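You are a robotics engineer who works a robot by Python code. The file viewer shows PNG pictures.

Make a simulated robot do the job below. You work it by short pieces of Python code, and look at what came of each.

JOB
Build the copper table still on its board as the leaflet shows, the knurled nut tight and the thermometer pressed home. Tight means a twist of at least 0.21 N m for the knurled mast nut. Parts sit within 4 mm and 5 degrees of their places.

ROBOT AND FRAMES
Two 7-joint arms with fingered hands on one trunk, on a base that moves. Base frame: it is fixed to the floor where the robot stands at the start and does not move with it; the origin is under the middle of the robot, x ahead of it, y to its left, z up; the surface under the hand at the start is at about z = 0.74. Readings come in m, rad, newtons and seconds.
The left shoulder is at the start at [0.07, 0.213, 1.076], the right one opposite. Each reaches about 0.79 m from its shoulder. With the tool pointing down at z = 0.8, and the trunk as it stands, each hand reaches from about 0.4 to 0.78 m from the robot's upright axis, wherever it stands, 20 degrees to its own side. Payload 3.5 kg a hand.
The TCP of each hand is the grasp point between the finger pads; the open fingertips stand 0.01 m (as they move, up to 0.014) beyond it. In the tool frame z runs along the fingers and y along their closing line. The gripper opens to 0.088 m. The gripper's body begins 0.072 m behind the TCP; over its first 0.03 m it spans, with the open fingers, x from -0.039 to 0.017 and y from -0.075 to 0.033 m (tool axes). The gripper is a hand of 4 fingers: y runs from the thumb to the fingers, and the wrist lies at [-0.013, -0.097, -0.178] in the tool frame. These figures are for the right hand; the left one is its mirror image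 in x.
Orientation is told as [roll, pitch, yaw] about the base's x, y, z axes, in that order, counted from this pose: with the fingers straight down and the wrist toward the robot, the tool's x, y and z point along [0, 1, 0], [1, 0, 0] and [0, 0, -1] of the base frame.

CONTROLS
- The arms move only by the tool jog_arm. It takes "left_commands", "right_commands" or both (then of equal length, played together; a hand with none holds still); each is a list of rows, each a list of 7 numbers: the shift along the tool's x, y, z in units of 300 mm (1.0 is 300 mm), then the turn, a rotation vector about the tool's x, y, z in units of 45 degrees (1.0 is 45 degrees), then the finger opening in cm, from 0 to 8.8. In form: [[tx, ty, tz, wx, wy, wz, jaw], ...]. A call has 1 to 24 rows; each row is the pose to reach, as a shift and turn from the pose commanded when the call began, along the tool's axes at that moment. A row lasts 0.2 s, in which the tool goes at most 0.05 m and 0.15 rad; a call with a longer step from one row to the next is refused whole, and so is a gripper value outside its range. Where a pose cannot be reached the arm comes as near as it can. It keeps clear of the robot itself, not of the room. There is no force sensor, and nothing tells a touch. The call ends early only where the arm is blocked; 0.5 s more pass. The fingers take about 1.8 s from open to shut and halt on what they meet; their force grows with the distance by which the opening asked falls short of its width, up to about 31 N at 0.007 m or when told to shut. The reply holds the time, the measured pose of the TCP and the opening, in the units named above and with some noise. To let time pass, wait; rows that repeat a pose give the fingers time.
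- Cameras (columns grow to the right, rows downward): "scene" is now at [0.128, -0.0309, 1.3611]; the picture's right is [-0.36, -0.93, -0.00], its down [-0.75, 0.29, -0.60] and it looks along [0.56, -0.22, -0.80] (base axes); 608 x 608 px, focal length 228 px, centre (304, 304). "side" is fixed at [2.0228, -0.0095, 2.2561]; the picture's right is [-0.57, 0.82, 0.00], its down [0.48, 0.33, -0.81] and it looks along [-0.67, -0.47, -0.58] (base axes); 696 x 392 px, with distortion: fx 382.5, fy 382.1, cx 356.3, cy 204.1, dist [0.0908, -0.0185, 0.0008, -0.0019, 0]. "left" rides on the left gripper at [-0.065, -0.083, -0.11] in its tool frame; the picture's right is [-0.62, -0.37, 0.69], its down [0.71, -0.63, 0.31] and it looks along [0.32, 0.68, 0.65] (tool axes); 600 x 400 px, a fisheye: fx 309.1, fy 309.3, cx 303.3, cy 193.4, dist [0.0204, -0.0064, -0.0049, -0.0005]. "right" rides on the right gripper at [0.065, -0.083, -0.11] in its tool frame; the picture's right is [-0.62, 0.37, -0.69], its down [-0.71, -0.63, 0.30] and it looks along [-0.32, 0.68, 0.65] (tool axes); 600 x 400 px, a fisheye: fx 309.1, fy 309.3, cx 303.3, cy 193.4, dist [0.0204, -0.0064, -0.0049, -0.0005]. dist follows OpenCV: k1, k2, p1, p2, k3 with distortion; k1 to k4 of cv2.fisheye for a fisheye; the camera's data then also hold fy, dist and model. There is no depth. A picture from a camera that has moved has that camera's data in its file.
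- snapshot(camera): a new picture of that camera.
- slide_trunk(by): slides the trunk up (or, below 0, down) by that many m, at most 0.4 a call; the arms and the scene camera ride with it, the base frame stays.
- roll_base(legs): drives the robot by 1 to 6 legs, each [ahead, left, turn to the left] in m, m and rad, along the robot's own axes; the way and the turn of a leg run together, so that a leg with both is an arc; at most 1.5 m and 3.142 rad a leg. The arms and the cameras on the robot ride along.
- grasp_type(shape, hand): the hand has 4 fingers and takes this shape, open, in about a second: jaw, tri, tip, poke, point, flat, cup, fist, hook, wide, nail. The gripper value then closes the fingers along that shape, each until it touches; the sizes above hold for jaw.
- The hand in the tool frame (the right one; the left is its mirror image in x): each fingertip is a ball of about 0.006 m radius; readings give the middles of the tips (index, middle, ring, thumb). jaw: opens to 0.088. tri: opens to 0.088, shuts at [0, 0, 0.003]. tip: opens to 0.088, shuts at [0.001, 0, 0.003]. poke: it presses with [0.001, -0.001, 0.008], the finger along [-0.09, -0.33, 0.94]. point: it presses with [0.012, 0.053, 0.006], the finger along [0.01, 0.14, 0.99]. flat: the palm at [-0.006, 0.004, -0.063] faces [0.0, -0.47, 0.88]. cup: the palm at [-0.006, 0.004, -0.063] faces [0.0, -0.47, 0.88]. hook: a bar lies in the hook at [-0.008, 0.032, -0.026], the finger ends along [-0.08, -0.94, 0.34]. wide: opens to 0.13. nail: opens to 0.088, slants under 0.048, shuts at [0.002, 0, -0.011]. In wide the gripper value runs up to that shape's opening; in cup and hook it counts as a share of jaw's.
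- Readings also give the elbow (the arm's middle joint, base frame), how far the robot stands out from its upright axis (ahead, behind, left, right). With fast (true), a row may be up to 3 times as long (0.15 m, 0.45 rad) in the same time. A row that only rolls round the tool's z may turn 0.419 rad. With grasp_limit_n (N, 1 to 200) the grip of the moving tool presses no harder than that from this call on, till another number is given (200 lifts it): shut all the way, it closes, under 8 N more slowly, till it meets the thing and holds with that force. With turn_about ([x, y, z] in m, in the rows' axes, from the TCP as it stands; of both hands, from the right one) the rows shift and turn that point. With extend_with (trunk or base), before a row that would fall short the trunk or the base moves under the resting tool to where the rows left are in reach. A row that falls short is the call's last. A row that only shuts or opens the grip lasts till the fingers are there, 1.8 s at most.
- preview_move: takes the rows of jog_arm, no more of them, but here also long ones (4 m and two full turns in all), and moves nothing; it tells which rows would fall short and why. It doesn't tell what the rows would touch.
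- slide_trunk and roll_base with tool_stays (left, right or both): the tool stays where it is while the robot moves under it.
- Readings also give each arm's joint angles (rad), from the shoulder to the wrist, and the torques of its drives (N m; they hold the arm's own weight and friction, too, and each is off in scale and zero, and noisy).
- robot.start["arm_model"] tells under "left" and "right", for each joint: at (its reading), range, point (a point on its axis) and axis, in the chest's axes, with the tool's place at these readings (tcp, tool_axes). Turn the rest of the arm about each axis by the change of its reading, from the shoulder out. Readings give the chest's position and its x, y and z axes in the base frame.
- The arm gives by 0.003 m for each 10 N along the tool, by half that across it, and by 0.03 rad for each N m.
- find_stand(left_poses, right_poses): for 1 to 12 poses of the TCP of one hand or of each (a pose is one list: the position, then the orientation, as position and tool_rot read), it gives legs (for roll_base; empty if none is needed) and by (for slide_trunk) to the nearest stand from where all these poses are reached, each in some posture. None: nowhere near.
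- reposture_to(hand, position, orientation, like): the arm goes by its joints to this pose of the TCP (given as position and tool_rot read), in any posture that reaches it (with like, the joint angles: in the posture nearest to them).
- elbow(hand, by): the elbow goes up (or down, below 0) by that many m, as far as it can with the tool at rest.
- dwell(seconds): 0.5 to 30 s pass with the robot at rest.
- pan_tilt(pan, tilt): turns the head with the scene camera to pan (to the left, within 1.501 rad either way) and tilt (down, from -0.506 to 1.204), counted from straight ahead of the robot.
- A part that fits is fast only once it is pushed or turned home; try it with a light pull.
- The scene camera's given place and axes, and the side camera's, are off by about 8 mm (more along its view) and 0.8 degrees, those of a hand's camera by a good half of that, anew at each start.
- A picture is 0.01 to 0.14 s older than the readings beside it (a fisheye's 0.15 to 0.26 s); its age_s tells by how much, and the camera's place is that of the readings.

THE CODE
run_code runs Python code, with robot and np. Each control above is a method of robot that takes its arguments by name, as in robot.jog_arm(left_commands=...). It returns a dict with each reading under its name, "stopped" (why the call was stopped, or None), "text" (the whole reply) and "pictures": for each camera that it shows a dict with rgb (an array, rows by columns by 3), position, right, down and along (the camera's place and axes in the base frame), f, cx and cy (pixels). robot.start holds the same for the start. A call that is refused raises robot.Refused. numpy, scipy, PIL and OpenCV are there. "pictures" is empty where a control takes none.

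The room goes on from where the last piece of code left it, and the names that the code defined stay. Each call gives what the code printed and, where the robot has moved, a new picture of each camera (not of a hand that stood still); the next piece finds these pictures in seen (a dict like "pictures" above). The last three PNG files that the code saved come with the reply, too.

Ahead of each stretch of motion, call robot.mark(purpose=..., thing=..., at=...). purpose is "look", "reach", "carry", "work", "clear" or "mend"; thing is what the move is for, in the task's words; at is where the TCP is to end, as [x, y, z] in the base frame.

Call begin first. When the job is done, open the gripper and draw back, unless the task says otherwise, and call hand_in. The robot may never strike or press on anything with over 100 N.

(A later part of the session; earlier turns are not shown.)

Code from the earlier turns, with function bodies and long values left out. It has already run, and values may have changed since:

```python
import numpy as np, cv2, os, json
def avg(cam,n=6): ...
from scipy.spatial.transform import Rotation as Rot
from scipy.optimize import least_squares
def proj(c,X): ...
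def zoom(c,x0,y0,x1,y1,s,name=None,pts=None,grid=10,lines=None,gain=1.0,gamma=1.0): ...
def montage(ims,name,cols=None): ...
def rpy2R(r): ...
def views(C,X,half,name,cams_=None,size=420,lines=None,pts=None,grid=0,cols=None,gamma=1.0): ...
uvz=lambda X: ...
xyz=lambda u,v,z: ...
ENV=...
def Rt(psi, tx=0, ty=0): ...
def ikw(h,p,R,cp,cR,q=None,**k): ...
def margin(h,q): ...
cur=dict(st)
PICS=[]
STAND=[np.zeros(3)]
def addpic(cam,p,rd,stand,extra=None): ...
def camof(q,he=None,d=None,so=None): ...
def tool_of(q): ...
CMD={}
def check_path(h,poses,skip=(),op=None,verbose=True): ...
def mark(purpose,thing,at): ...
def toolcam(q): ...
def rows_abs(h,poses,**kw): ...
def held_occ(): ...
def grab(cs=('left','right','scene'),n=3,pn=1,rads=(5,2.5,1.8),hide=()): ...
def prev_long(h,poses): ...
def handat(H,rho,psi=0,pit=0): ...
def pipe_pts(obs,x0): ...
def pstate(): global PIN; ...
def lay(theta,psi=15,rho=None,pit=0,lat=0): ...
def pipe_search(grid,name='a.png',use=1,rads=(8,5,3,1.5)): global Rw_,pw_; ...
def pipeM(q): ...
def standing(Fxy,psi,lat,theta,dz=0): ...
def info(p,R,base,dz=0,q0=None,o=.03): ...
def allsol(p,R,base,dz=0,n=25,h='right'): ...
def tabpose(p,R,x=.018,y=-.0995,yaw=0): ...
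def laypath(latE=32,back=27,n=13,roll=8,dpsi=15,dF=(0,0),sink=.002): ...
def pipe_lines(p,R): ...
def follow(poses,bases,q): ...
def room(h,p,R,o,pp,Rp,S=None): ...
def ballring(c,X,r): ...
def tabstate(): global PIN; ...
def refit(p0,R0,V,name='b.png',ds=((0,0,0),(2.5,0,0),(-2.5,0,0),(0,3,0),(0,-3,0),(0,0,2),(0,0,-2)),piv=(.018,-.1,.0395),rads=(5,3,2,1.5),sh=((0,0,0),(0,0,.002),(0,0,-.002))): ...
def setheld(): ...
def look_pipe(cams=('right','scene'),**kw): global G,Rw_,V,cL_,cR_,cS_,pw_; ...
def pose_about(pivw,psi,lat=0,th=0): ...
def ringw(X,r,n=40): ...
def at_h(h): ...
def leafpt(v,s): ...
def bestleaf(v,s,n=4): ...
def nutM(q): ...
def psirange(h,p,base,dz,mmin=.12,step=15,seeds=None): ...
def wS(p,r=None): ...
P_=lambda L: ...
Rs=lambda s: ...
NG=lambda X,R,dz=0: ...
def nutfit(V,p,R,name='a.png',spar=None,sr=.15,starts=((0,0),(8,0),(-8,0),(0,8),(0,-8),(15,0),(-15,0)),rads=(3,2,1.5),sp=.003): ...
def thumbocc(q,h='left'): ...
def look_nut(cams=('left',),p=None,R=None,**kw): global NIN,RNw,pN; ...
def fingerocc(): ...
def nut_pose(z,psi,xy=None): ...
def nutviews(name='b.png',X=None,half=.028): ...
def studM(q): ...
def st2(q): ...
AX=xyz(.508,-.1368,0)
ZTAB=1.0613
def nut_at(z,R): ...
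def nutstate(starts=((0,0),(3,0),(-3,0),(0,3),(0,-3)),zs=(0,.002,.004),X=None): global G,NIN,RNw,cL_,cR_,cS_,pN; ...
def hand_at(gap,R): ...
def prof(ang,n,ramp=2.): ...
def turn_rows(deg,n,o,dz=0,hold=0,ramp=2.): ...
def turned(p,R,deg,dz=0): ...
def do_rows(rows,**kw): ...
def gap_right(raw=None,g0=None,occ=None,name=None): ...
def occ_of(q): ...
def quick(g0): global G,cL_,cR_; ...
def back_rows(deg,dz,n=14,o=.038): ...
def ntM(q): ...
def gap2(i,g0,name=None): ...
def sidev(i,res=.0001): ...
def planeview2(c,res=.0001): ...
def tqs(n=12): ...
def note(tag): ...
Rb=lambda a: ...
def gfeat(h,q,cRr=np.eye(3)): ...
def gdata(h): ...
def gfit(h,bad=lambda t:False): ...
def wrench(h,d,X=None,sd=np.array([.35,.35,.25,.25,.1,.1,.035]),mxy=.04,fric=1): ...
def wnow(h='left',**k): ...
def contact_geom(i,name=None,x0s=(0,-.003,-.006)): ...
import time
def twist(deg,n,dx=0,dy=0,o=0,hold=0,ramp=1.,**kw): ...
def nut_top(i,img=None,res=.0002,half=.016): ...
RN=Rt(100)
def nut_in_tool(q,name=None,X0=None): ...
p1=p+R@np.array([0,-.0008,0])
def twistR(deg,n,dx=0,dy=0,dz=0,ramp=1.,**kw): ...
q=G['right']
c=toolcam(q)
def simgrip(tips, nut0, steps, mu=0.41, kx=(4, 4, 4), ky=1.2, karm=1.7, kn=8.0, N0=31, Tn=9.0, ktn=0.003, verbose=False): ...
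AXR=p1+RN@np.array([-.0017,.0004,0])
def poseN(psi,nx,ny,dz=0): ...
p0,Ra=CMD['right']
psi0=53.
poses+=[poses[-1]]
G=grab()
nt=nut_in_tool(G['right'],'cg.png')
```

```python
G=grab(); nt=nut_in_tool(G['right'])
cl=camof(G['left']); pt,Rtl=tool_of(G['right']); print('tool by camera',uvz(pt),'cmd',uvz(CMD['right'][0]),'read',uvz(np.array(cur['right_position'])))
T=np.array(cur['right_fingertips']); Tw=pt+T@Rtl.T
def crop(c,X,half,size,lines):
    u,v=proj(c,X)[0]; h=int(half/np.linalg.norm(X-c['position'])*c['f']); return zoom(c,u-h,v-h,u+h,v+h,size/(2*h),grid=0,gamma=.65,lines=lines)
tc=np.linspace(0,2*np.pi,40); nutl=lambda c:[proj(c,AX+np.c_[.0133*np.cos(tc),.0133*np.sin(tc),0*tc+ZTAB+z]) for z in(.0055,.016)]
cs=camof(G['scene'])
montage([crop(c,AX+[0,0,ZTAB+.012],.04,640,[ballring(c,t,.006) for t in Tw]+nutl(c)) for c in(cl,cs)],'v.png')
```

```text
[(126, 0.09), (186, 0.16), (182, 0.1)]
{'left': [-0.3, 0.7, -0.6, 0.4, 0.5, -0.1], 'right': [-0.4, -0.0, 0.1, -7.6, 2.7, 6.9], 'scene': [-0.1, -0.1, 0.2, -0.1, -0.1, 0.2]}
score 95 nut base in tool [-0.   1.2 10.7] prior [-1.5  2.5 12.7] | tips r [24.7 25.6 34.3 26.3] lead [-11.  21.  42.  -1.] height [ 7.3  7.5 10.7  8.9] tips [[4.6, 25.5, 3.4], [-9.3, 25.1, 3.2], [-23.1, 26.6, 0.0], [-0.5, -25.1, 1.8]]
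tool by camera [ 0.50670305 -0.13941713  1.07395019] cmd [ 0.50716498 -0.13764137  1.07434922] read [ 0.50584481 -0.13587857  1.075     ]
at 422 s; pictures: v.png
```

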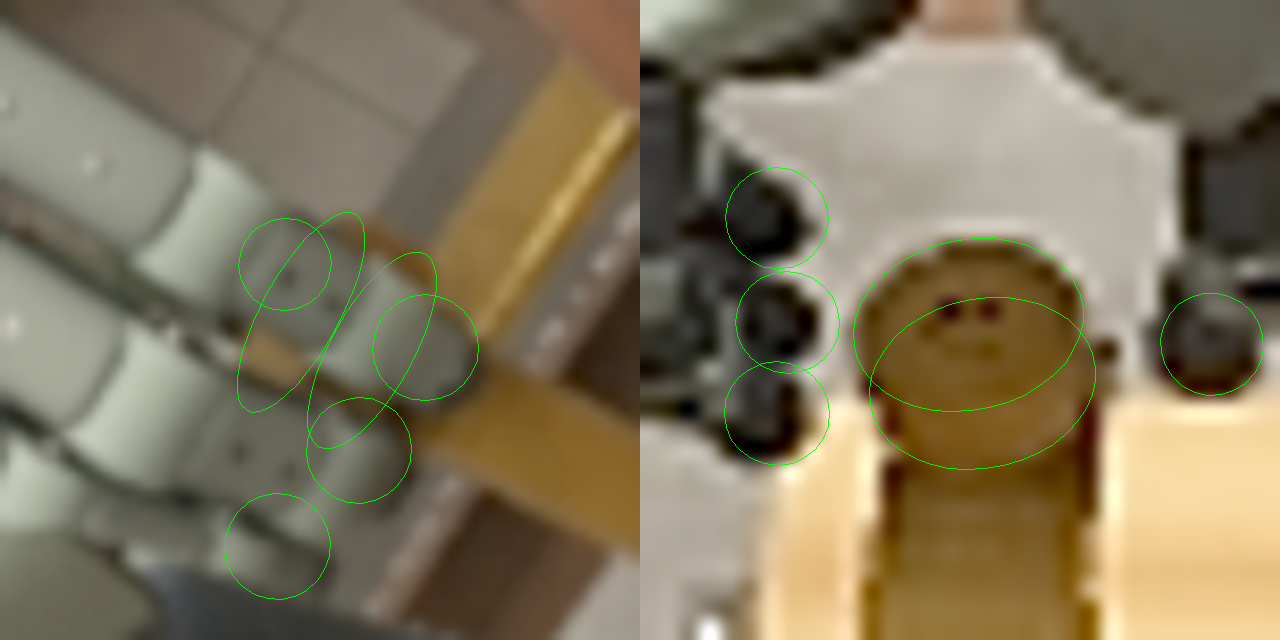

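```python
PSI=95.; NX=-.0003; NY=.0003; DZ=.0005
mark('work','knurled nut',poseN(PSI,NX,NY,DZ)[0])
r=rows_abs('right',[(*poseN(PSI,NX,NY,DZ),.031),(*poseN(PSI,NX,NY,DZ),0)],grasp_limit_n=200); wnow('right')
AXread=np.array(cur['right_position'])+rpy2R(cur['right_tool_rot'])@np.array([NX,NY,0])
def report():
    Rr=rpy2R(cur['right_tool_rot']); n_=Rr.T@(AXread-np.array(cur['right_position'])); print('  nut by readings',np.round(n_*1000,1),'psi',PSI,'cmd nut',np.round([NX*1000,NY*1000],1))
    W=wnow('right',X=np.r_[n_[:2],.003]); return n_,W
def stepR(deg,n,nx=None,ny=None,dz=None,name='v.png'):
    global PSI,NX,NY,DZ
    nx=NX if nx is None else nx; ny=NY if ny is None else ny; dz=DZ if dz is None else dz
    poses=[(*poseN(PSI-deg*a,NX+(nx-NX)*a,NY+(ny-NY)*a,DZ+(dz-DZ)*a),0) for a in prof(1.,n,1.)]
    PSI-=deg; NX,NY,DZ=nx,ny,dz; r=rows_abs('right',poses); o=report()
    q=addpic('right',avg('right',2),cur,len(STAND)-1,held_occ()); nut_in_tool(q,X0=np.r_[o[0][:2],.0127]); c=toolcam(q)
    zoom(c,240,170,360,310,6,name=name,grid=10,gamma=.6,pts=proj(c,np.array(cur['right_fingertips']))); return o
print(cur['right_fingertips'])
if cur['right_gripper_width']>.017: o=stepR(12,2,nx=NX+.002)
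```

```text
right at [ 0.5072 -0.1376  1.0763] read-cmd [-1.6 -1.3 -0.8] [ 2.  4. -4.] w 0.0205 tq [16.1, 1.9, 5.78, -3.78, -0.97, 0.08, 0.05] t 423.6
  wrench F [-0.7  0.7 -0.4] M [ 0.007  0.004 -0.019] [16.1, 1.9, 5.78, -3.78, -0.97, 0.08, 0.05] [[0.0052, 0.016, 0.0034], [-0.0101, 0.0151, 0.0025], [0.0014, -0.0162, 0.0019]]
[[0.0052, 0.016, 0.0034], [-0.0101, 0.0151, 0.0025], [-0.0229, 0.0123, 0.0004], [0.0014, -0.0162, 0.0019]]
right at [ 0.5091 -0.1378  1.0763] read-cmd [-5.3  0.5 -1.6] [-1.  4.  7.] w 0.0181 tq [16.34, 4.68, 5.01, -5.17, -0.59, 1.35, 0.0] t 424.4
  nut by readings [-2.2 -1.  -0.8] psi 83.0 cmd nut [1.7 0.3]
  wrench F [-6.1 -0.1 -0.7] M [-0.003 -0.002  0.161] [16.34, 4.68, 5.01, -5.17, -0.59, 1.35, 0.0] [[0.0048, 0.0148, 0.003], [-0.0101, 0.0164, 0.0046], [-0.0016, -0.0158, 0.0017]]
score 76 nut base in tool [-1.1  0.6 11.9] prior [-2.2 -1.  12.7] | tips r [15.4 18.2 23.8 16.4] lead [-23.  30.  67.  -2.] height [ 8.9  7.3 12.1 10.2] tips [[4.8, 14.8, 3.0], [-10.1, 16.4, 4.6], [-23.0, 9.8, -0.2], [-1.6, -15.8, 1.7]]
at 424 s; pictures: scene, right, side, v.png
```

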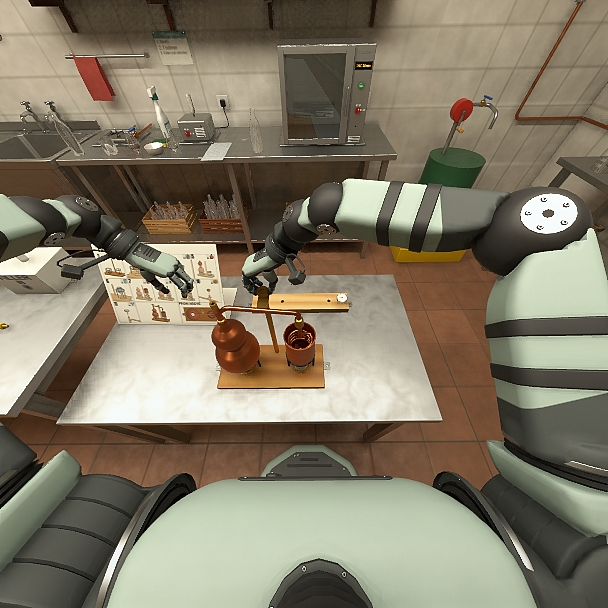

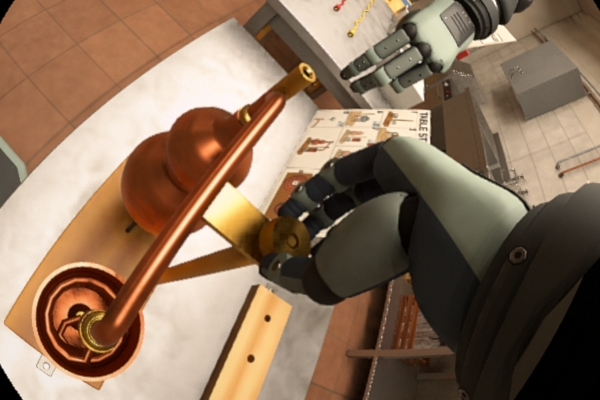

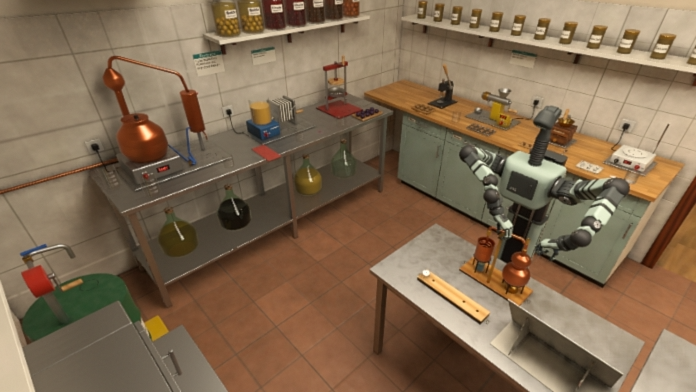

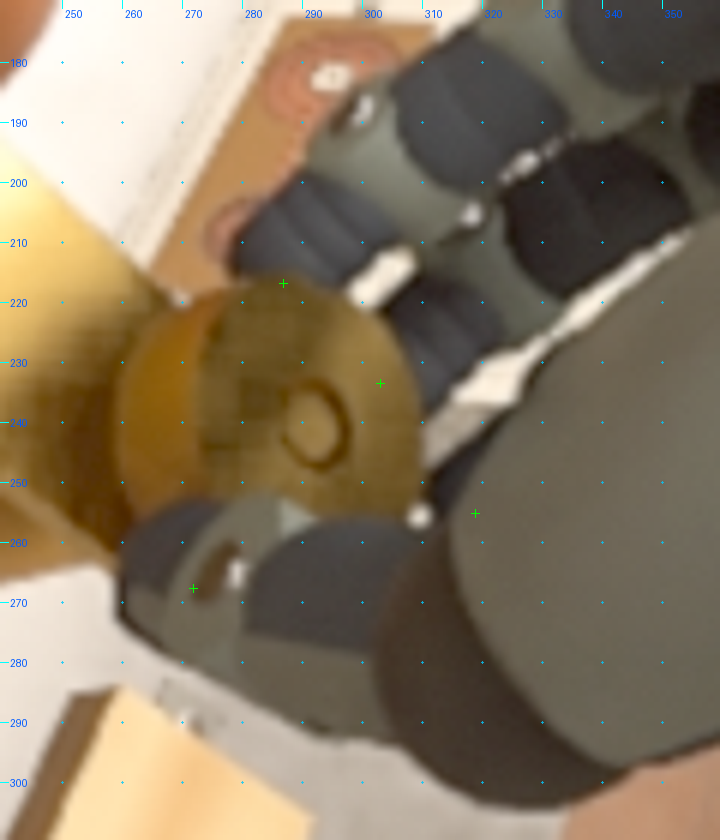

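```python
o=stepR(10,2,nx=NX+.0022)
```

```text
right at [ 0.5111 -0.1387  1.0763] read-cmd [-5.1 -0.2 -1.2] [ 1.  6. 14.] w 0.016 tq [16.12, 5.63, 4.78, -6.9, -0.64, 2.0, -0.07] t 425.3
  nut by readings [ 0.2  0.3 -0.4] psi 73.0 cmd nut [3.9 0.3]
  wrench F [-9.4  2.4 -1.1] M [-0.003  0.022  0.135] [16.12, 5.63, 4.78, -6.9, -0.64, 2.0, -0.07] [[0.0074, 0.0144, 0.0029], [-0.0114, 0.0137, 0.0025], [-0.003, -0.0153, 0.0016]]
score 70 nut base in tool [ 0.2  1.3 11.9] prior [ 0.2  0.3 12.7] | tips r [15.  17.  24.7 16.9] lead [-29.  43.  70. -11.] height [ 9.   9.4 12.1 10.3] tips [[7.4, 14.4, 2.9], [-11.4, 13.7, 2.5], [-23.0, 9.8, -0.2], [-3.0, -15.3, 1.6]]
at 425 s; pictures: scene, right, side, v.png
```

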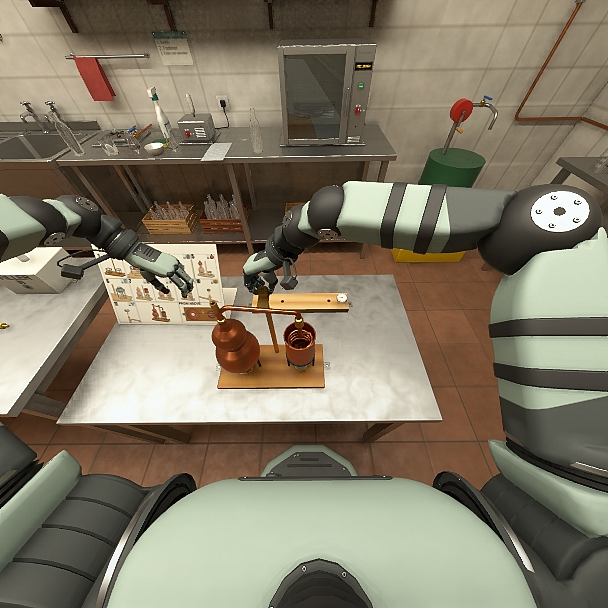

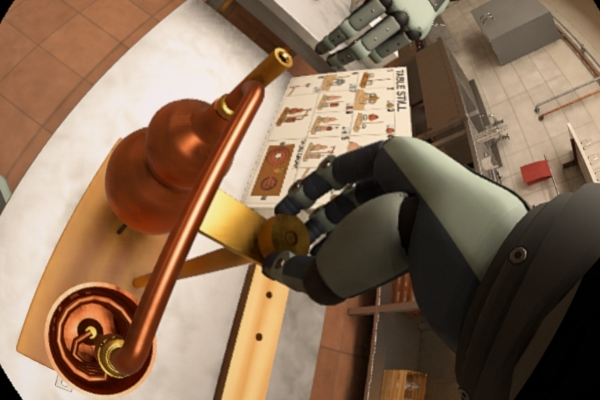

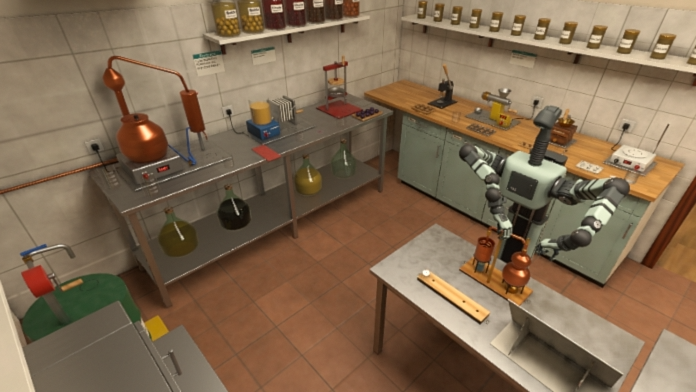

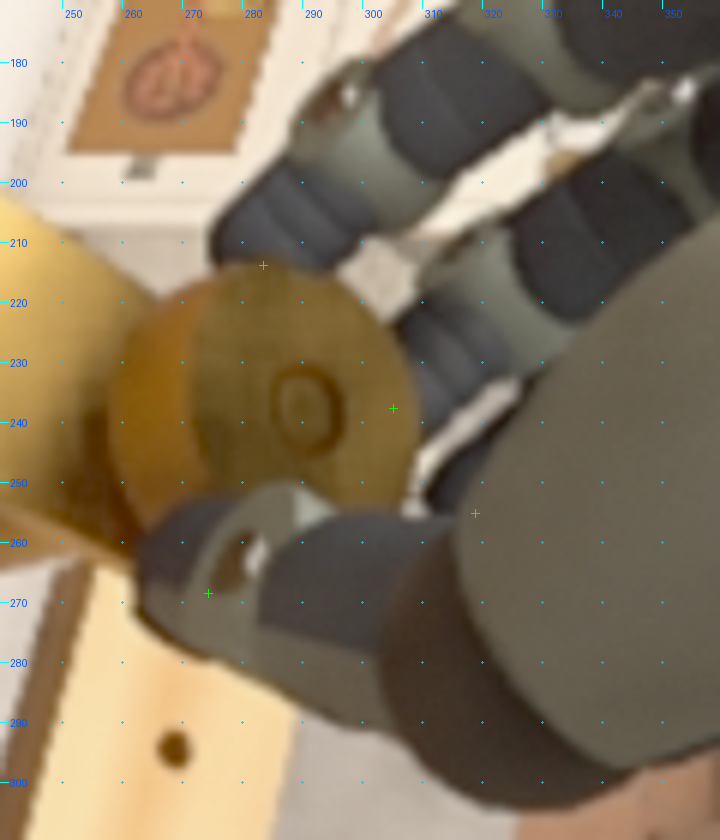

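```python
PNAMES=['mu','kt','klead','ktrail','kyf','kyt','karm','Ns','lam','cen','kn','ct','T0','kphi','bR','bL','x0L','x0R1','x0R3','y0L','y0R1','y0R3','zL','zR','muT']
PM=np.array([np.log(.55),np.log(4),np.log(4),np.log(4),np.log(2),np.log(2),np.log(1.7),0,.3,.1,np.log(9),np.log(15),.2,np.log(.01),0,0,-.15,-1.8,-.3,-.5,.6,0,0,0,0])
PS=np.array([.5,.7,.7,.7,.8,.8,.2,.2,.5,.25,.3,1.3,.08,1.,.006,.006,.8,.8,.8,1.2,1,1,.03,.012,.15])
def run_seq(P,tips,nut0,segs,phi,N0,dt=.004,ring=False):
    # P: (n,npar). segs: (dur_move,dur_total,deg,nx,ny,N): commanded angle and nut place in the commanded tool frame at the seg's end
    n=len(P); E=np.exp(P); x0=np.array(tips,float); m=len(x0); sgy=np.array([1,1,-1,1.])[:m]
    mu=E[:,:1]*np.c_[np.ones((n,2)),E[:,24],np.ones(n)][:,:m]; kx=np.c_[E[:,2],E[:,3],E[:,1],E[:,3]][:,:m]; ky=np.c_[E[:,4],E[:,4],E[:,5],E[:,4]][:,:m]; ka=E[:,6]; lam=np.clip(P[:,8:9],0,1); cen=np.clip(P[:,9:10],0,.6); kn=E[:,10:11]; ct=E[:,11:12]
    share=np.array([.5,.5,1,0])[:m]; cx=np.array([1,-1,0,0.])[:m]; R_=19.3; bf=.12; ba=.25; kc=14.
    nx0,ny0=nut0; px=np.tile(x0,(n,1)); y0=ny0[:,None]+sgy*np.sqrt(np.maximum((R_-N0*share*E[:,7:8]/kn)**2-(px-nx0[:,None])**2,25))
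    if m==4: y0[:,3]=11.
    py=y0.copy(); hx=-nx0.copy(); hy=-ny0.copy(); f=np.zeros((n,m)); th=0.; c=np.zeros(3); cl=np.zeros(3); Wx0=hx[:,None]+px; Wy0=hy[:,None]+py; N=N0; out=[]; pk=np.zeros(n); Tf=np.zeros(n); phi=phi.copy()
    for dm,dtot,deg,nx,ny,N1 in segs:
        c0=c.copy(); c1=np.array([np.radians(deg),nx,ny]); dphi=np.zeros(n)
        for k in range(int(dtot/dt)):
            a=np.clip((k*dt-.12)/dm,0,1); c=c0+(c1-c0)*a; dth=(c[0]-cl[0])*dt/.1; cl=cl+(c-cl)*dt/.1; th=cl[0]; N+=np.clip(N1-N,-40*dt,40*dt); co,si=np.cos(th),np.sin(th)
            ax,ay=nx0+cl[1],ny0+cl[2]; hcx=-(co*ax-si*ay); hcy=-(si*ax+co*ay)
            Wx=hx[:,None]+co*px-si*py; Wy=hy[:,None]+si*px+co*py; d=np.hypot(Wx,Wy); ux=Wx/d; uy=Wy/d; fn=kn*np.maximum(R_-d,0)
            sl=-(Wx-Wx0)*uy+(Wy-Wy0)*ux-dth*5-dphi[:,None]*(d-5); Wx0,Wy0=Wx,Wy
            f=np.clip((f-kc*sl)/(1+dt*kc/ct),-mu*fn,mu*fn); Fx=fn*ux-f*uy; Fy=fn*uy+f*ux; lx=co*Fx+si*Fy; ly=-si*Fx+co*Fy; T=-(f*(d-5)).sum(1)/1000
            dphi=np.maximum(T-P[:,12]-E[:,13]*np.degrees(phi),0)*.08; phi+=dphi
            vx=-lam*(co*ux+si*uy)+(1-lam)*cen*cx; vy=-lam*(-si*ux+co*uy)-(1-lam)*sgy; A=N*share*E[:,7:8]*np.where(sgy>0,1+.11*lam,1)
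            px=px+(lx+A*vx-kx*(px-x0))*dt/bf; py=py+(ly+A*vy-ky*(py-y0))*dt/bf
            hx=hx+(Fx.sum(1)-ka*(hx-hcx))*dt/ba; hy=hy+(Fy.sum(1)-ka*(hy-hcy))*dt/ba; Tf+=(T-Tf)*dt/.05; pk=np.maximum(pk,Tf)
        out.append(dict(n=np.c_[-(co*hx+si*hy),-(-si*hx+co*hy)],F=-np.c_[lx.sum(1),ly.sum(1)],T=T,px=px.copy(),py=py.copy(),pk=pk.copy(),fn=fn))
    return out,phi
SEGL=[(.1,.6,0,0,0,26),(.8,1.3,15,0,0,26),(.1,1.5,15,0,0,26),(.6,1.0,35,0,.9,31),(.6,1.0,57,.2,2.,31)]
SEGR1=[(.1,.3,0,0,0,31),(.6,1.05,22,2.5,0,31)]
SEGR3=[(.1,.3,0,0,0,31),(.4,.8,12,2,0,31),(.4,.85,22,4.2,0,31)]
# obs: nut x,y | Fx,Fy | T | lead x,y | trail x,y | thumb x,y
OBL={0:[-.15,np.nan,-.1,0,-.03,-7.6,13.7,8.7,13.1,.6,-18],1:[-3.3,.2,-3.5,-.4,.11,-6.5,15,8.7,12.2,-2.8,-16.8],2:[-1.8,np.nan,-1.3,-.4,.142,-6.5,15,9.2,11.9,.2,-16.8],3:[-2.8,.8,-2.3,4.5,.217,-6.7,16.2,11.2,11,-2.9,-15.7]}
OBR1={0:[-1.8,.9,-.6,0,0,-9.3,16.9,6.3,16.3,1,-15.5],1:[-8.3,2.8,-15.8,2.2,.126,-9.3,16.9,1.8,13.5,-1.6,-15.3]}
OBR3={0:[-.3,np.nan,-.7,.7,-.019,-10.1,15.1,5.2,16,1.4,-16.2],1:[-1.6,.3,-6.1,-.1,.161,-10.1,16.4,4.8,14.8,-1.6,-15.8],2:[.2,.9,-9.4,2.4,.135,-11.4,13.7,7.4,14.4,-3,-15.3]}
def resid(P,extra=(),full=False):
    oL,phi=run_seq(P,(-6.8,7,0),(P[:,16],P[:,19]),SEGL,np.zeros(len(P)),26)
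    o1,phi=run_seq(P,(-9.1,5.3,0,-23),(P[:,17],P[:,20]),SEGR1,phi,31)
    o3,phi=run_seq(P,(-9.1,5.3,0,-23),(P[:,18],P[:,21]),SEGR3+list(extra),phi,31); Rs=[]; Ms=[]
    for o,OB,b,z in((oL,OBL,15,22),(o1,OBR1,14,23),(o3,OBR3,14,23)):
        for k,v in OB.items():
            s=o[k]; M=np.c_[s['n'],s['F'],s['T']+P[:,z]+P[:,b]*s['F'][:,0],np.stack([s['px'][:,:3],s['py'][:,:3]],2).reshape(len(P),6)]; v=np.array(v)
            sd=np.array([.8,1,1+.08*abs(v[2]),1.5,.04]+[1.2]*6); Rs.append(np.nan_to_num((M-v)/sd)); Ms.append(M)
    Rs.append(np.maximum(oL[4]['n'][:,:1]+6,0)/1.5); Rr=np.concatenate(Rs,1)
    cost=(4*np.log1p(Rr**2/4)).sum(1)+(((P-PM)/PS)**2).sum(1)
    return (cost,Ms,oL,o1,o3,phi) if full else cost
rng=np.random.default_rng(0); t0=time.time(); P=PM+PS*rng.standard_normal((1500,len(PM))); P[:,1:6]=np.minimum(P[:,1:6],np.log(20)); c=resid(P); print(time.time()-t0,np.sort(c)[:5])
```

```text
2.3084847927093506 [114.98103167 122.0629025  129.3368768  133.21860303 135.85946247]
at 425 s; pictures: none, as the robot has not moved
```

```python
def de_run(P,c,ngen,Temp,tmax=50):
    t0=time.time(); n=len(P)
    for g in range(ngen):
        a,b=rng.integers(n,size=(2,n)); msk=rng.random(P.shape)<rng.choice([.15,.4,1.],size=(n,1)); gam=rng.choice([.15,.3,.6],size=(n,1))
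        Q=P+msk*(gam*(P[a]-P[b])+.02*PS*rng.standard_normal(P.shape)); Q[:,1:6]=np.minimum(Q[:,1:6],np.log(20)); Q[:,10]=np.minimum(Q[:,10],np.log(20)); cq=np.nan_to_num(resid(Q),nan=1e9)
        acc=np.log(rng.random(n))<-(cq-c)/2/Temp; P[acc]=Q[acc]; c[acc]=cq[acc]
        if time.time()-t0>tmax: break
    return P,c
def resample(P,c,T1,T2,n=None):
    w=np.exp(-(c-c.min())/2*(1/T2-1/T1)); i=rng.choice(len(P),size=n or len(P),p=w/w.sum()); return P[i].copy(),c[i].copy()
c=np.nan_to_num(c,nan=1e9); Tp=1e9; t0=time.time()
for T2 in (25,12,7):
    P,c=resample(P,c,Tp,T2,600); Tp=T2; P,c=de_run(P,c,12,T2,16); print(T2,np.round(np.percentile(c,[0,50]),1),time.time()-t0)
```

```text
25 [118.7 230. ] 16.39312767982483
12 [121.9 210.3] 32.55430769920349
7 [117. 182.] 49.855265378952026
at 425 s; pictures: none, as the robot has not moved
```

```python
t0=time.time()
for T2 in (4.5,3,2.2,1.6,1.25,1.):
    P,c=resample(P,c,Tp,T2,600); Tp=T2; P,c=de_run(P,c,25,T2,30); print(T2,np.round(np.percentile(c,[0,50]),1),time.time()-t0)
def show(P):
    cost,Ms,oL,o1,o3,phi=resid(P,full=True)
    for i,nm in enumerate(PNAMES):
        v=np.percentile(P[:,i],[10,50,90]); print(nm,np.round(np.exp(v) if i in(0,1,2,3,4,5,6,7,10,11,13,24) else v,3),end='; ')
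    print()
    for M,v in zip(Ms,list(OBL.values())+list(OBR1.values())+list(OBR3.values())): print('obs',np.round(v,2).tolist(),'\nmod',np.round(np.median(M,0),2).tolist())
    print('peaks',[np.round(np.percentile(o[-1]['pk'],[10,50,90]),3) for o in(oL,o1,o3)],'final preload',np.round(np.percentile(P[:,12]+np.exp(P[:,13])*np.degrees(phi),[5,25,50,90]),3))
show(P)
```

```text
4.5 [111.5 160.4] 30.537372589111328
3 [106.1 138.1] 60.70830249786377
2.2 [ 99.9 127.8] 91.93388986587524
1.6 [ 95.2 116.3] 122.92662644386292
1.25 [ 92.8 109.3] 154.31987595558167
1.0 [ 87.8 104. ] 185.04380106925964
mu [0.377 0.508 0.948]; kt [1.859 2.708 4.108]; klead [ 3.565  6.541 12.096]; ktrail [2.694 4.56  6.834]; kyf [1.209 2.248 4.192]; kyt [0.569 1.314 3.492]; karm [1.527 1.881 2.28 ]; Ns [0.894 1.061 1.242]; lam [-0.427 -0.032  0.293]; cen [-0.254 -0.022  0.174]; kn [ 6.797  8.37  10.192]; ct [2.641 3.974 8.377]; T0 [0.12  0.201 0.282]; kphi [0.003 0.011 0.038]; bR [-0.003  0.004  0.009]; bL [-0.009 -0.002  0.005]; x0L [-0.821 -0.426 -0.101]; x0R1 [-3.093 -2.488 -1.9  ]; x0R3 [-1.156 -0.754 -0.41 ]; y0L [-2.053 -1.612 -1.142]; y0R1 [-0.117  0.488  1.029]; y0R3 [-0.807 -0.379  0.113]; zL [-0.026  0.004  0.03 ]; zR [-0.019 -0.006  0.008]; muT [0.823 0.983 1.183]; 
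obs [-0.15, nan, -0.1, 0.0, -0.03, -7.6, 13.7, 8.7, 13.1, 0.6, -18.0] 
mod [-0.49, -1.48, -0.13, 0.27, -0.0, -7.23, 14.8, 7.55, 14.23, 0.08, -17.44]
obs [-3.3, 0.2, -3.5, -0.4, 0.11, -6.5, 15.0, 8.7, 12.2, -2.8, -16.8] 
mod [-1.72, -1.15, -2.39, 0.86, 0.14, -6.72, 15.6, 8.79, 12.95, -2.46, -17.16]
obs [-1.8, nan, -1.3, -0.4, 0.14, -6.5, 15.0, 9.2, 11.9, 0.2, -16.8] 
mod [-1.64, -1.12, -2.32, 0.89, 0.07, -7.2, 15.39, 8.6, 13.15, -0.91, -17.15]
obs [-2.8, 0.8, -2.3, 4.5, 0.22, -6.7, 16.2, 11.2, 11.0, -2.9, -15.7] 
mod [-3.13, -0.29, -5.11, 0.81, 0.2, -6.4, 16.35, 9.59, 11.45, -3.69, -15.87]
obs [-1.8, 0.9, -0.6, 0.0, 0.0, -9.3, 16.9, 6.3, 16.3, 1.0, -15.5] 
mod [-2.75, 0.58, -0.56, 0.22, 0.01, -9.63, 16.42, 5.73, 15.81, 0.45, -14.5]
obs [-8.3, 2.8, -15.8, 2.2, 0.13, -9.3, 16.9, 1.8, 13.5, -1.6, -15.3] 
mod [-4.43, 1.25, -8.31, 1.42, 0.16, -8.78, 17.75, 7.61, 13.71, -2.28, -14.07]
obs [-0.3, nan, -0.7, 0.7, -0.02, -10.1, 15.1, 5.2, 16.0, 1.4, -16.2] 
mod [-0.68, -0.25, 0.18, 0.29, 0.02, -9.57, 14.68, 5.79, 15.81, 0.24, -15.62]
obs [-1.6, 0.3, -6.1, -0.1, 0.16, -10.1, 16.4, 4.8, 14.8, -1.6, -15.8] 
mod [-1.05, -0.07, -4.24, 0.61, 0.12, -9.17, 15.3, 7.29, 14.96, -1.6, -15.44]
obs [0.2, 0.9, -9.4, 2.4, 0.14, -11.4, 13.7, 7.4, 14.4, -3.0, -15.3] 
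mod [-0.55, 0.18, -7.38, 1.02, 0.16, -9.11, 15.34, 8.41, 14.54, -2.28, -15.13]
peaks [array([0.205, 0.257, 0.31 ]), array([0.177, 0.214, 0.252]), array([0.165, 0.205, 0.245])] final preload [0.195 0.235 0.262 0.319]
at 425 s; pictures: none, as the robot has not moved
```

```python
P,c=de_run(P,c,90,1.,110); print(np.round(np.percentile(c,[0,50]),1)); show(P)
Pe=P[rng.choice(len(P),300,replace=False)]
for deg,dur in((20,.2),(30,.2),(30,.4),(45,.4),(45,.8)):
    for nx in(-2,1,4):
        for ny in (0,):
            o1,phi=run_seq(Pe,(-9.1,5.3,0,-23),(Pe[:,18],Pe[:,21]),SEGR3+[(dur,dur+.4,22+deg,nx,ny,31)],np.zeros(len(Pe))+.3,31); s=o1[-1]
            print(deg,dur,nx,ny,'peak',np.round(np.percentile(s['pk'],[5,50,95]),2),'end',np.round(np.percentile(s['T'],[5,50,95]),2),'nutx',np.round(np.percentile(s['n'][:,0],[5,50,95]),1),'thumb',np.round(np.percentile(s['px'][:,2]-s['n'][:,0],[5,50,95]),1))
```

```text
[ 91.1 104.7]
mu [0.364 0.506 0.934]; kt [1.835 2.687 3.875]; klead [ 3.127  6.69  12.232]; ktrail [2.955 4.629 7.049]; kyf [1.088 2.364 4.327]; kyt [0.535 1.405 3.476]; karm [1.513 1.843 2.316]; Ns [0.88  1.047 1.262]; lam [-0.469 -0.046  0.288]; cen [-0.296 -0.036  0.177]; kn [ 6.811  8.277 10.224]; ct [2.668 4.134 8.673]; T0 [0.115 0.198 0.292]; kphi [0.003 0.011 0.037]; bR [-0.003  0.003  0.009]; bL [-0.009 -0.002  0.005]; x0L [-0.815 -0.44  -0.142]; x0R1 [-3.15  -2.524 -1.846]; x0R3 [-1.182 -0.777 -0.377]; y0L [-2.106 -1.667 -1.153]; y0R1 [-0.053  0.497  1.074]; y0R3 [-0.837 -0.35   0.125]; zL [-0.027  0.003  0.032]; zR [-0.018 -0.005  0.009]; muT [0.825 0.975 1.188]; 
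obs [-0.15, nan, -0.1, 0.0, -0.03, -7.6, 13.7, 8.7, 13.1, 0.6, -18.0] 
mod [-0.52, -1.52, -0.14, 0.27, -0.0, -7.22, 14.74, 7.54, 14.18, 0.07, -17.54]
obs [-3.3, 0.2, -3.5, -0.4, 0.11, -6.5, 15.0, 8.7, 12.2, -2.8, -16.8] 
mod [-1.74, -1.2, -2.44, 0.83, 0.14, -6.72, 15.57, 8.73, 12.92, -2.45, -17.22]
obs [-1.8, nan, -1.3, -0.4, 0.14, -6.5, 15.0, 9.2, 11.9, 0.2, -16.8] 
mod [-1.68, -1.18, -2.31, 0.85, 0.07, -7.18, 15.36, 8.56, 13.11, -0.94, -17.22]
obs [-2.8, 0.8, -2.3, 4.5, 0.22, -6.7, 16.2, 11.2, 11.0, -2.9, -15.7] 
mod [-3.18, -0.34, -5.05, 0.71, 0.2, -6.41, 16.3, 9.47, 11.44, -3.61, -15.92]
obs [-1.8, 0.9, -0.6, 0.0, 0.0, -9.3, 16.9, 6.3, 16.3, 1.0, -15.5] 
mod [-2.78, 0.6, -0.57, 0.22, 0.01, -9.62, 16.45, 5.72, 15.81, 0.45, -14.5]
obs [-8.3, 2.8, -15.8, 2.2, 0.13, -9.3, 16.9, 1.8, 13.5, -1.6, -15.3] 
mod [-4.49, 1.24, -8.35, 1.37, 0.16, -8.79, 17.75, 7.54, 13.76, -2.25, -14.02]
obs [-0.3, nan, -0.7, 0.7, -0.02, -10.1, 15.1, 5.2, 16.0, 1.4, -16.2] 
mod [-0.7, -0.22, 0.17, 0.29, 0.03, -9.57, 14.7, 5.78, 15.86, 0.23, -15.58]
obs [-1.6, 0.3, -6.1, -0.1, 0.16, -10.1, 16.4, 4.8, 14.8, -1.6, -15.8] 
mod [-1.09, -0.04, -4.21, 0.59, 0.12, -9.16, 15.31, 7.24, 14.97, -1.64, -15.42]
obs [0.2, 0.9, -9.4, 2.4, 0.14, -11.4, 13.7, 7.4, 14.4, -3.0, -15.3] 
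mod [-0.59, 0.18, -7.31, 0.99, 0.16, -9.11, 15.32, 8.3, 14.62, -2.3, -15.09]
peaks [array([0.198, 0.251, 0.312]), array([0.171, 0.212, 0.255]), array([0.162, 0.203, 0.248])] final preload [0.187 0.229 0.257 0.324]
20 0.2 -2 0 peak [0.18 0.27 0.35] end [0.15 0.24 0.33] nutx [-3.8 -2.3  0.3] thumb [-5.5 -3.7 -1.1]
20 0.2 1 0 peak [0.17 0.27 0.35] end [0.14 0.24 0.34] nutx [-3.2 -1.3  2. ] thumb [-6.  -4.1 -1.5]
20 0.2 4 0 peak [0.17 0.26 0.36] end [0.08 0.23 0.34] nutx [-2.6 -0.2  3.9] thumb [-6.6 -4.5 -1.7]
30 0.2 -2 0 peak [0.18 0.29 0.4 ] end [0.14 0.25 0.37] nutx [-4.4 -2.2  2.3] thumb [-7.3 -5.2 -1.5]
30 0.2 1 0 peak [0.18 0.28 0.41] end [0.09 0.24 0.38] nutx [-3.6 -1.   4.1] thumb [-8.  -5.7 -2.3]
30 0.2 4 0 peak [0.18 0.28 0.41] end [0.05 0.22 0.4 ] nutx [-2.9  0.4  5.8] thumb [-8.6 -6.1 -2.5]
30 0.4 -2 0 peak [0.18 0.29 0.39] end [0.14 0.25 0.36] nutx [-4.6 -2.3  2.3] thumb [-7.3 -5.  -0.9]
30 0.4 1 0 peak [0.18 0.28 0.4 ] end [0.09 0.24 0.37] nutx [-3.6 -1.1  4.3] thumb [-8.1 -5.6 -1.9]
30 0.4 4 0 peak [0.18 0.27 0.41] end [0.04 0.22 0.39] nutx [-2.8  0.4  6.5] thumb [-8.9 -6.1 -2.3]
45 0.4 -2 0 peak [0.18 0.3  0.45] end [0.08 0.23 0.42] nutx [-5.5 -1.6  5.1] thumb [-10.2  -7.3  -1.5]
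45 0.4 1 0 peak [0.18 0.3  0.46] end [0.04 0.22 0.43] nutx [-4.2  0.3  7. ] thumb [-10.9  -8.1  -2.9]
45 0.4 4 0 peak [0.18 0.29 0.46] end [-0.01  0.17  0.43] nutx [-3.2  2.5  9.2] thumb [-12.3  -8.7  -3.4]
45 0.8 -2 0 peak [0.18 0.3  0.44] end [0.07 0.23 0.4 ] nutx [-5.6 -2.   5.4] thumb [-10.4  -6.9  -0.7]
45 0.8 1 0 peak [0.18 0.29 0.44] end [0.03 0.23 0.41] nutx [-4.4 -0.4  7.3] thumb [-11.3  -7.7  -2.3]
45 0.8 4 0 peak [0.18 0.28 0.44] end [-0.01  0.18  0.41] nutx [-3.2  2.2  9.4] thumb [-12.5  -8.6  -2.8]
at 425 s; pictures: none, as the robot has not moved
```

```python
for nx,ny in((0,0),(0,8),(2,8),(2,15),(5,15),(-3,0),(-5,0),(-3,8)):
    o1,phi=run_seq(Pe,(-9.1,5.3,0,-23),(Pe[:,18],Pe[:,21]),SEGR3+[(.4,.8,22+30,nx,ny,31)],np.zeros(len(Pe))+.3,31); s=o1[-1]
    print(nx,ny,'peak',np.round(np.percentile(s['pk'],[5,25,50,95]),2),'end',np.round(np.percentile(s['T'],[5,50,95]),2),'nutx',np.round(np.percentile(s['n'][:,0],[5,50,95]),1),'thumb',np.round(np.percentile(s['px'][:,2]-s['n'][:,0],[5,50,95]),1),'F',np.round(np.median(s['F'],0),1))
```

```text
0 0 peak [0.18 0.24 0.28 0.4 ] end [0.1  0.24 0.36] nutx [-3.9 -1.5  3.7] thumb [-7.8 -5.4 -1.9] F [-1.6  1.2]
0 8 peak [0.18 0.26 0.3  0.39] end [0.15 0.26 0.36] nutx [-4.2 -1.8  2.9] thumb [-7.5 -5.1  0.4] F [-2.2 -8.5]
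2 8 peak [0.18 0.25 0.29 0.39] end [0.12 0.26 0.36] nutx [-3.6 -1.   4.7] thumb [-8.1 -5.5 -1.6] F [-4.4 -8.4]
2 15 peak [0.19 0.26 0.3  0.39] end [0.15 0.25 0.35] nutx [-3.7 -1.2  4.1] thumb [-7.7 -5.1  0.1] F [ -4.7 -16.8]
5 15 peak [0.18 0.25 0.29 0.4 ] end [0.1  0.26 0.37] nutx [-2.7  0.3  6.7] thumb [-8.5 -5.8 -2.2] F [ -7.4 -16.5]
-3 0 peak [0.18 0.25 0.29 0.39] end [0.14 0.25 0.36] nutx [-5.1 -2.7  1.7] thumb [-7.2 -4.7  0.7] F [1.7 1.2]
-5 0 peak [0.19 0.25 0.29 0.39] end [0.1  0.25 0.35] nutx [-6.4 -3.5  0.5] thumb [-6.7 -4.4  5.3] F [3.9 1.3]
-3 8 peak [0.2  0.26 0.31 0.39] end [0.1  0.25 0.34] nutx [-5.7 -3.   0.7] thumb [-6.8 -4.4  4.4] F [ 0.9 -8.6]
at 425 s; pictures: none, as the robot has not moved
```

```python
def stepR2(deg,n,nx,ny,dz=None,name='v.png',**kw):
    global PSI,NX,NY,DZ
    dz=DZ if dz is None else dz
    poses=[(*poseN(PSI-deg*a,NX+(nx-NX)*a,NY+(ny-NY)*a,DZ+(dz-DZ)*a),0) for a in np.arange(1,n+1)/n]
    PSI-=deg; NX,NY,DZ=nx,ny,dz; r=rows_abs('right',poses,**kw); o=report()
    q=addpic('right',avg('right',2),cur,len(STAND)-1,held_occ()); nut_in_tool(q,X0=np.r_[o[0][:2],.0127]); c=toolcam(q)
    zoom(c,240,170,360,310,6,name=name,grid=10,gamma=.6,pts=proj(c,np.array(cur['right_fingertips']))); return o
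o=stepR2(30,2,nx=0.0002,ny=.005,fast=True)
```

```text
right at [ 0.5039 -0.1409  1.0763] read-cmd [-3.4  4.8  0.4] [11. -2. 25.] w 0.0161 tq [15.87, 7.06, 3.47, -4.32, 1.42, 0.85, 0.15] t 426.2
  nut by readings [-5.5  2.   1.2] psi 43.0 cmd nut [0.2 5. ]
  wrench F [-6.9 -4.9 -3.9] M [-0.005  0.005  0.368] [15.87, 7.06, 3.47, -4.32, 1.42, 0.85, 0.15] [[0.009, 0.0125, 0.0017], [-0.0072, 0.0181, 0.0048], [-0.0083, -0.0126, 0.0002]]
score 76 nut base in tool [-4.   3.9 12.6] prior [-5.5  2.  12.7] | tips r [15.6 14.6 19.9 17. ] lead [-56.  13.  73. -15.] height [10.9  7.8 12.8 12.4] tips [[9.0, 12.5, 1.7], [-7.2, 18.1, 4.8], [-23.0, 9.8, -0.2], [-8.3, -12.6, 0.2]]
at 426 s; pictures: scene, right, side, v.png
```

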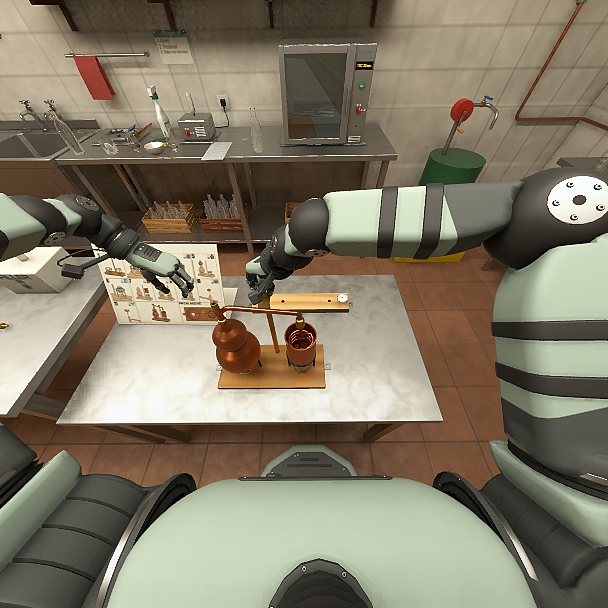

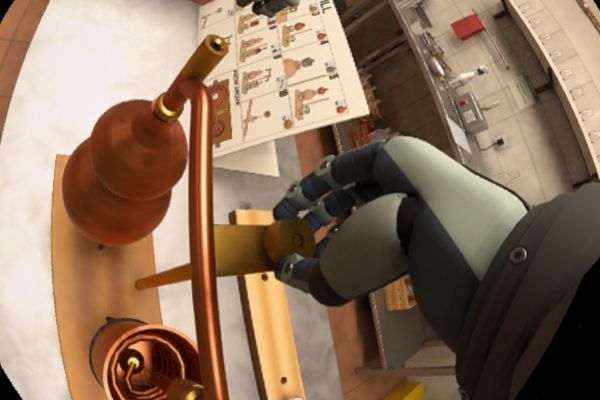

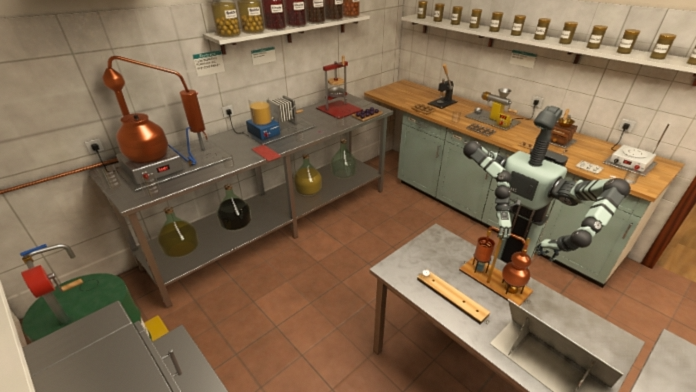

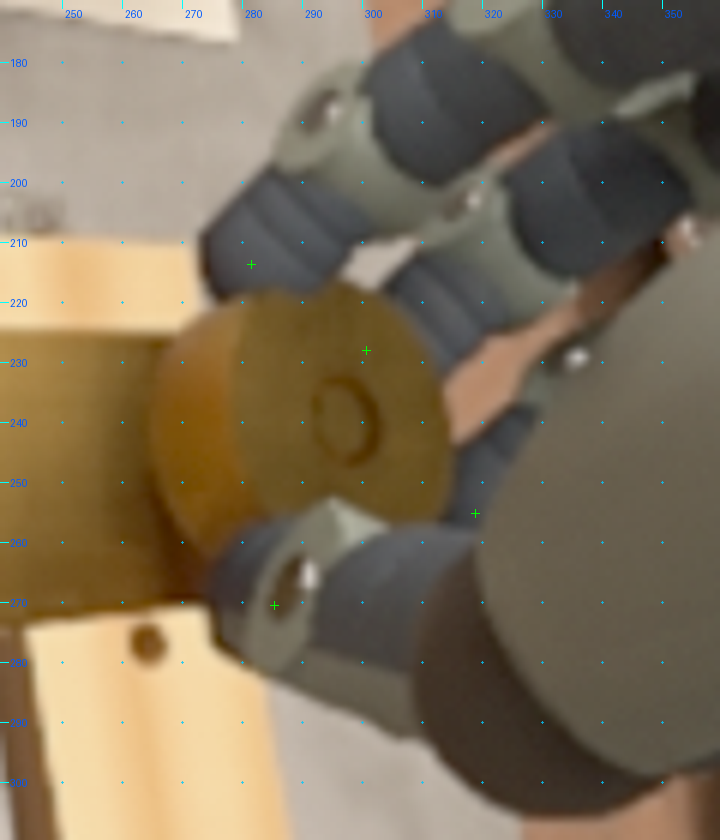

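```python
TH0=xyz(.7204,-.3791,.7862); WELL=xyz(.460,-.035,1.090)
cp=np.array(cur['chest position']); cR=np.array(cur['chest axes']).T
for dz in(0,-.04,-.07,-.1):
    for psi in(10,25,40):
        o=[]
        for X in(TH0+[0,0,-.003],TH0+[0,0,.08],WELL+[0,0,.1],WELL+[0,0,.015]):
            q,e=ikw('right',X,Rt(psi),cp+[0,0,dz],cR,np.array(cur['right_joint angles']),it=80,center=.01); o.append('%.3f/%.2f/%.2f'%(e,margin('right',q),q[3]))
        print(dz,psi,o)
for psi in(15,30): print(prev_long('right',[(CMD['right'][0]+[0,0,.04],CMD['right'][1]),(TH0+[0,0,.15],Rt(psi)),(TH0+[0,0,-.003],Rt(psi))]))
print(ENV['thermo'],ENV['rack'])
best=[]
for i,q in enumerate(PICS):
    if q['cam'] in('left','right'):
        c=camof(q); d=TH0-c['position']; u,v=proj(c,TH0)[0]
        if d@c['along']>0 and 10<u<590 and 10<v<390: best.append((round(np.linalg.norm(d),3),i,q['cam'],int(u),int(v),round(np.degrees(np.arcsin(-d[2]/np.linalg.norm(d))))))
print(sorted(best)[:30])
```

```text
0 10 ['0.000/0.50/0.55', '0.000/0.62/0.87', '0.123/0.02/1.57', '0.122/0.02/1.67']
0 25 ['0.000/0.36/0.39', '0.000/0.65/0.80', '0.000/0.06/1.18', '0.000/0.07/1.37']
0 40 ['0.038/0.23/0.26', '0.000/0.59/0.62', '0.000/0.16/1.26', '0.000/0.17/1.44']
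-0.04 10 ['0.000/0.57/0.75', '0.000/0.65/0.94', '0.127/0.02/1.51', '0.121/0.02/1.63']
-0.04 25 ['0.000/0.59/0.66', '0.000/0.68/0.88', '0.000/0.02/1.04', '0.000/0.07/1.30']
-0.04 40 ['0.000/0.34/0.38', '0.000/0.65/0.73', '0.000/0.13/1.12', '0.000/0.17/1.37']
-0.07 10 ['0.000/0.61/0.84', '0.000/0.66/0.98', '0.131/0.02/1.46', '0.122/0.02/1.59']
-0.07 25 ['0.000/0.63/0.77', '0.000/0.69/0.92', '0.116/0.16/1.21', '0.000/0.06/1.22']
-0.07 40 ['0.000/0.53/0.57', '0.000/0.67/0.77', '0.000/0.09/0.99', '0.000/0.17/1.30']
-0.1 10 ['0.000/0.63/0.91', '0.000/0.66/0.99', '0.138/0.02/1.40', '0.124/0.02/1.55']
-0.1 25 ['0.000/0.66/0.84', '0.000/0.70/0.94', '0.149/0.18/1.19', '0.000/0.05/1.13']
-0.1 40 ['0.000/0.63/0.67', '0.000/0.67/0.79', '0.000/0.04/0.87', '0.000/0.15/1.21']
every row is in reach
every row is in reach
[('cyl', array([ 0.719, -0.378]), 0.019, 0.767, 0.788)] [('box', array([ 0.67971025, -0.40476705,  0.74010236]), array([ 0.76002818, -0.02492188,  0.76520519]))]
[(np.float64(0.19), 211, 'right', 10, 304, 33), (np.float64(0.22), 209, 'right', 23, 300, 34), (np.float64(0.229), 213, 'right', 52, 224, 35), (np.float64(0.236), 21, 'right', 397, 124, 20), (np.float64(0.239), 40, 'right', 322, 124, 32), (np.float64(0.243), 207, 'right', 20, 299, 34), (np.float64(0.251), 23, 'right', 351, 118, 28), (np.float64(0.254), 73, 'right', 136, 14, 40), (np.float64(0.258), 215, 'right', 80, 203, 25), (np.float64(0.268), 76, 'right', 127, 35, 44), (np.float64(0.278), 92, 'right', 354, 89, 20), (np.float64(0.28), 180, 'right', 404, 369, 36), (np.float64(0.292), 181, 'right', 385, 368, 36), (np.float64(0.294), 183, 'right', 377, 367, 34), (np.float64(0.3), 178, 'right', 378, 372, 40), (np.float64(0.307), 89, 'right', 355, 148, 31), (np.float64(0.31), 113, 'right', 423, 110, 21), (np.float64(0.317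), 116, 'right', 424, 106, 21), (np.float64(0.317), 118, 'right', 424, 106, 21), (np.float64(0.319), 121, 'right', 423, 104, 21), (np.float64(0.323), 198, 'right', 278, 110, 15), (np.float64(0.323), 200, 'right', 278, 110, 15), (np.float64(0.329), 133, 'right', 384, 117, 28), (np.float64(0.33), 19, 'right', 126, 152, 62), (np.float64(0.332), 196, 'right', 275, 114, 23), (np.float64(0.337), 131, 'right', 372, 121, 30), (np.float64(0.341), 203, 'right', 425, 176, 13), (np.float64(0.354), 205, 'right', 333, 137, 31), (np.float64(0.373), 25, 'right', 254, 181, 49), (np.float64(0.376), 38, 'right', 254, 181, 48)]
at 426 s; pictures: scene, side
```

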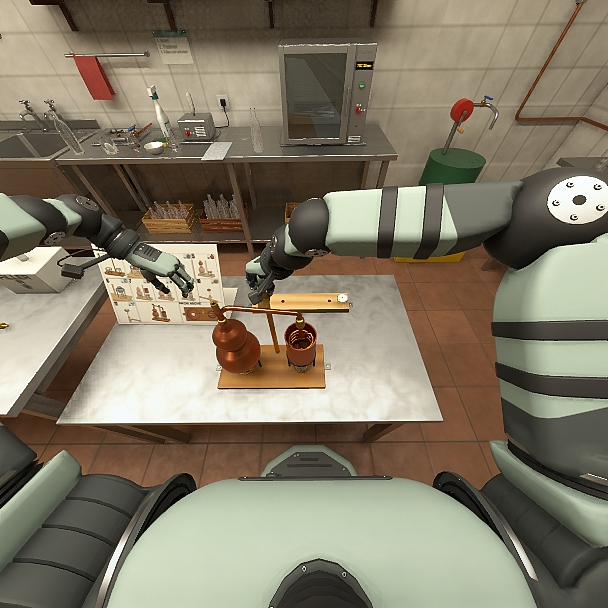

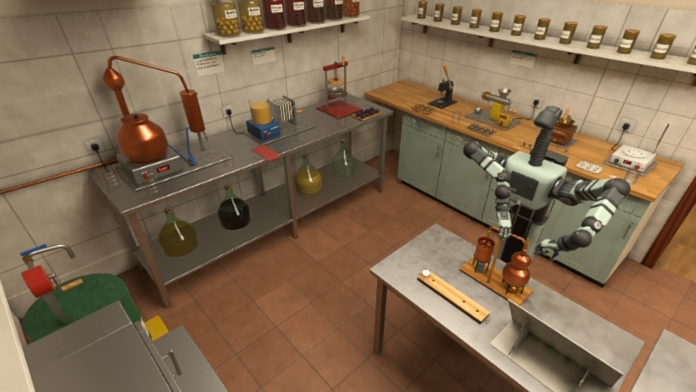

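```python
ims=[]
for i in (21,40,23,92,113,198,213,215,19):
    c=camof(PICS[i]); ims+=views([c],TH0+[0,0,-.008],.035,None,size=440,gamma=.8)
montage(ims,'v.png',3)
import glob,os; print(sorted(glob.glob('*.png'),key=os.path.getmtime)[:60])
```

```text
['c.png', 'b.png', 'a.png', 'l.png', 'r.png', 'top.png', 'top2.png', 'v2.png', 'cg.png', 'v.png']
at 426 s; pictures: v.png
```

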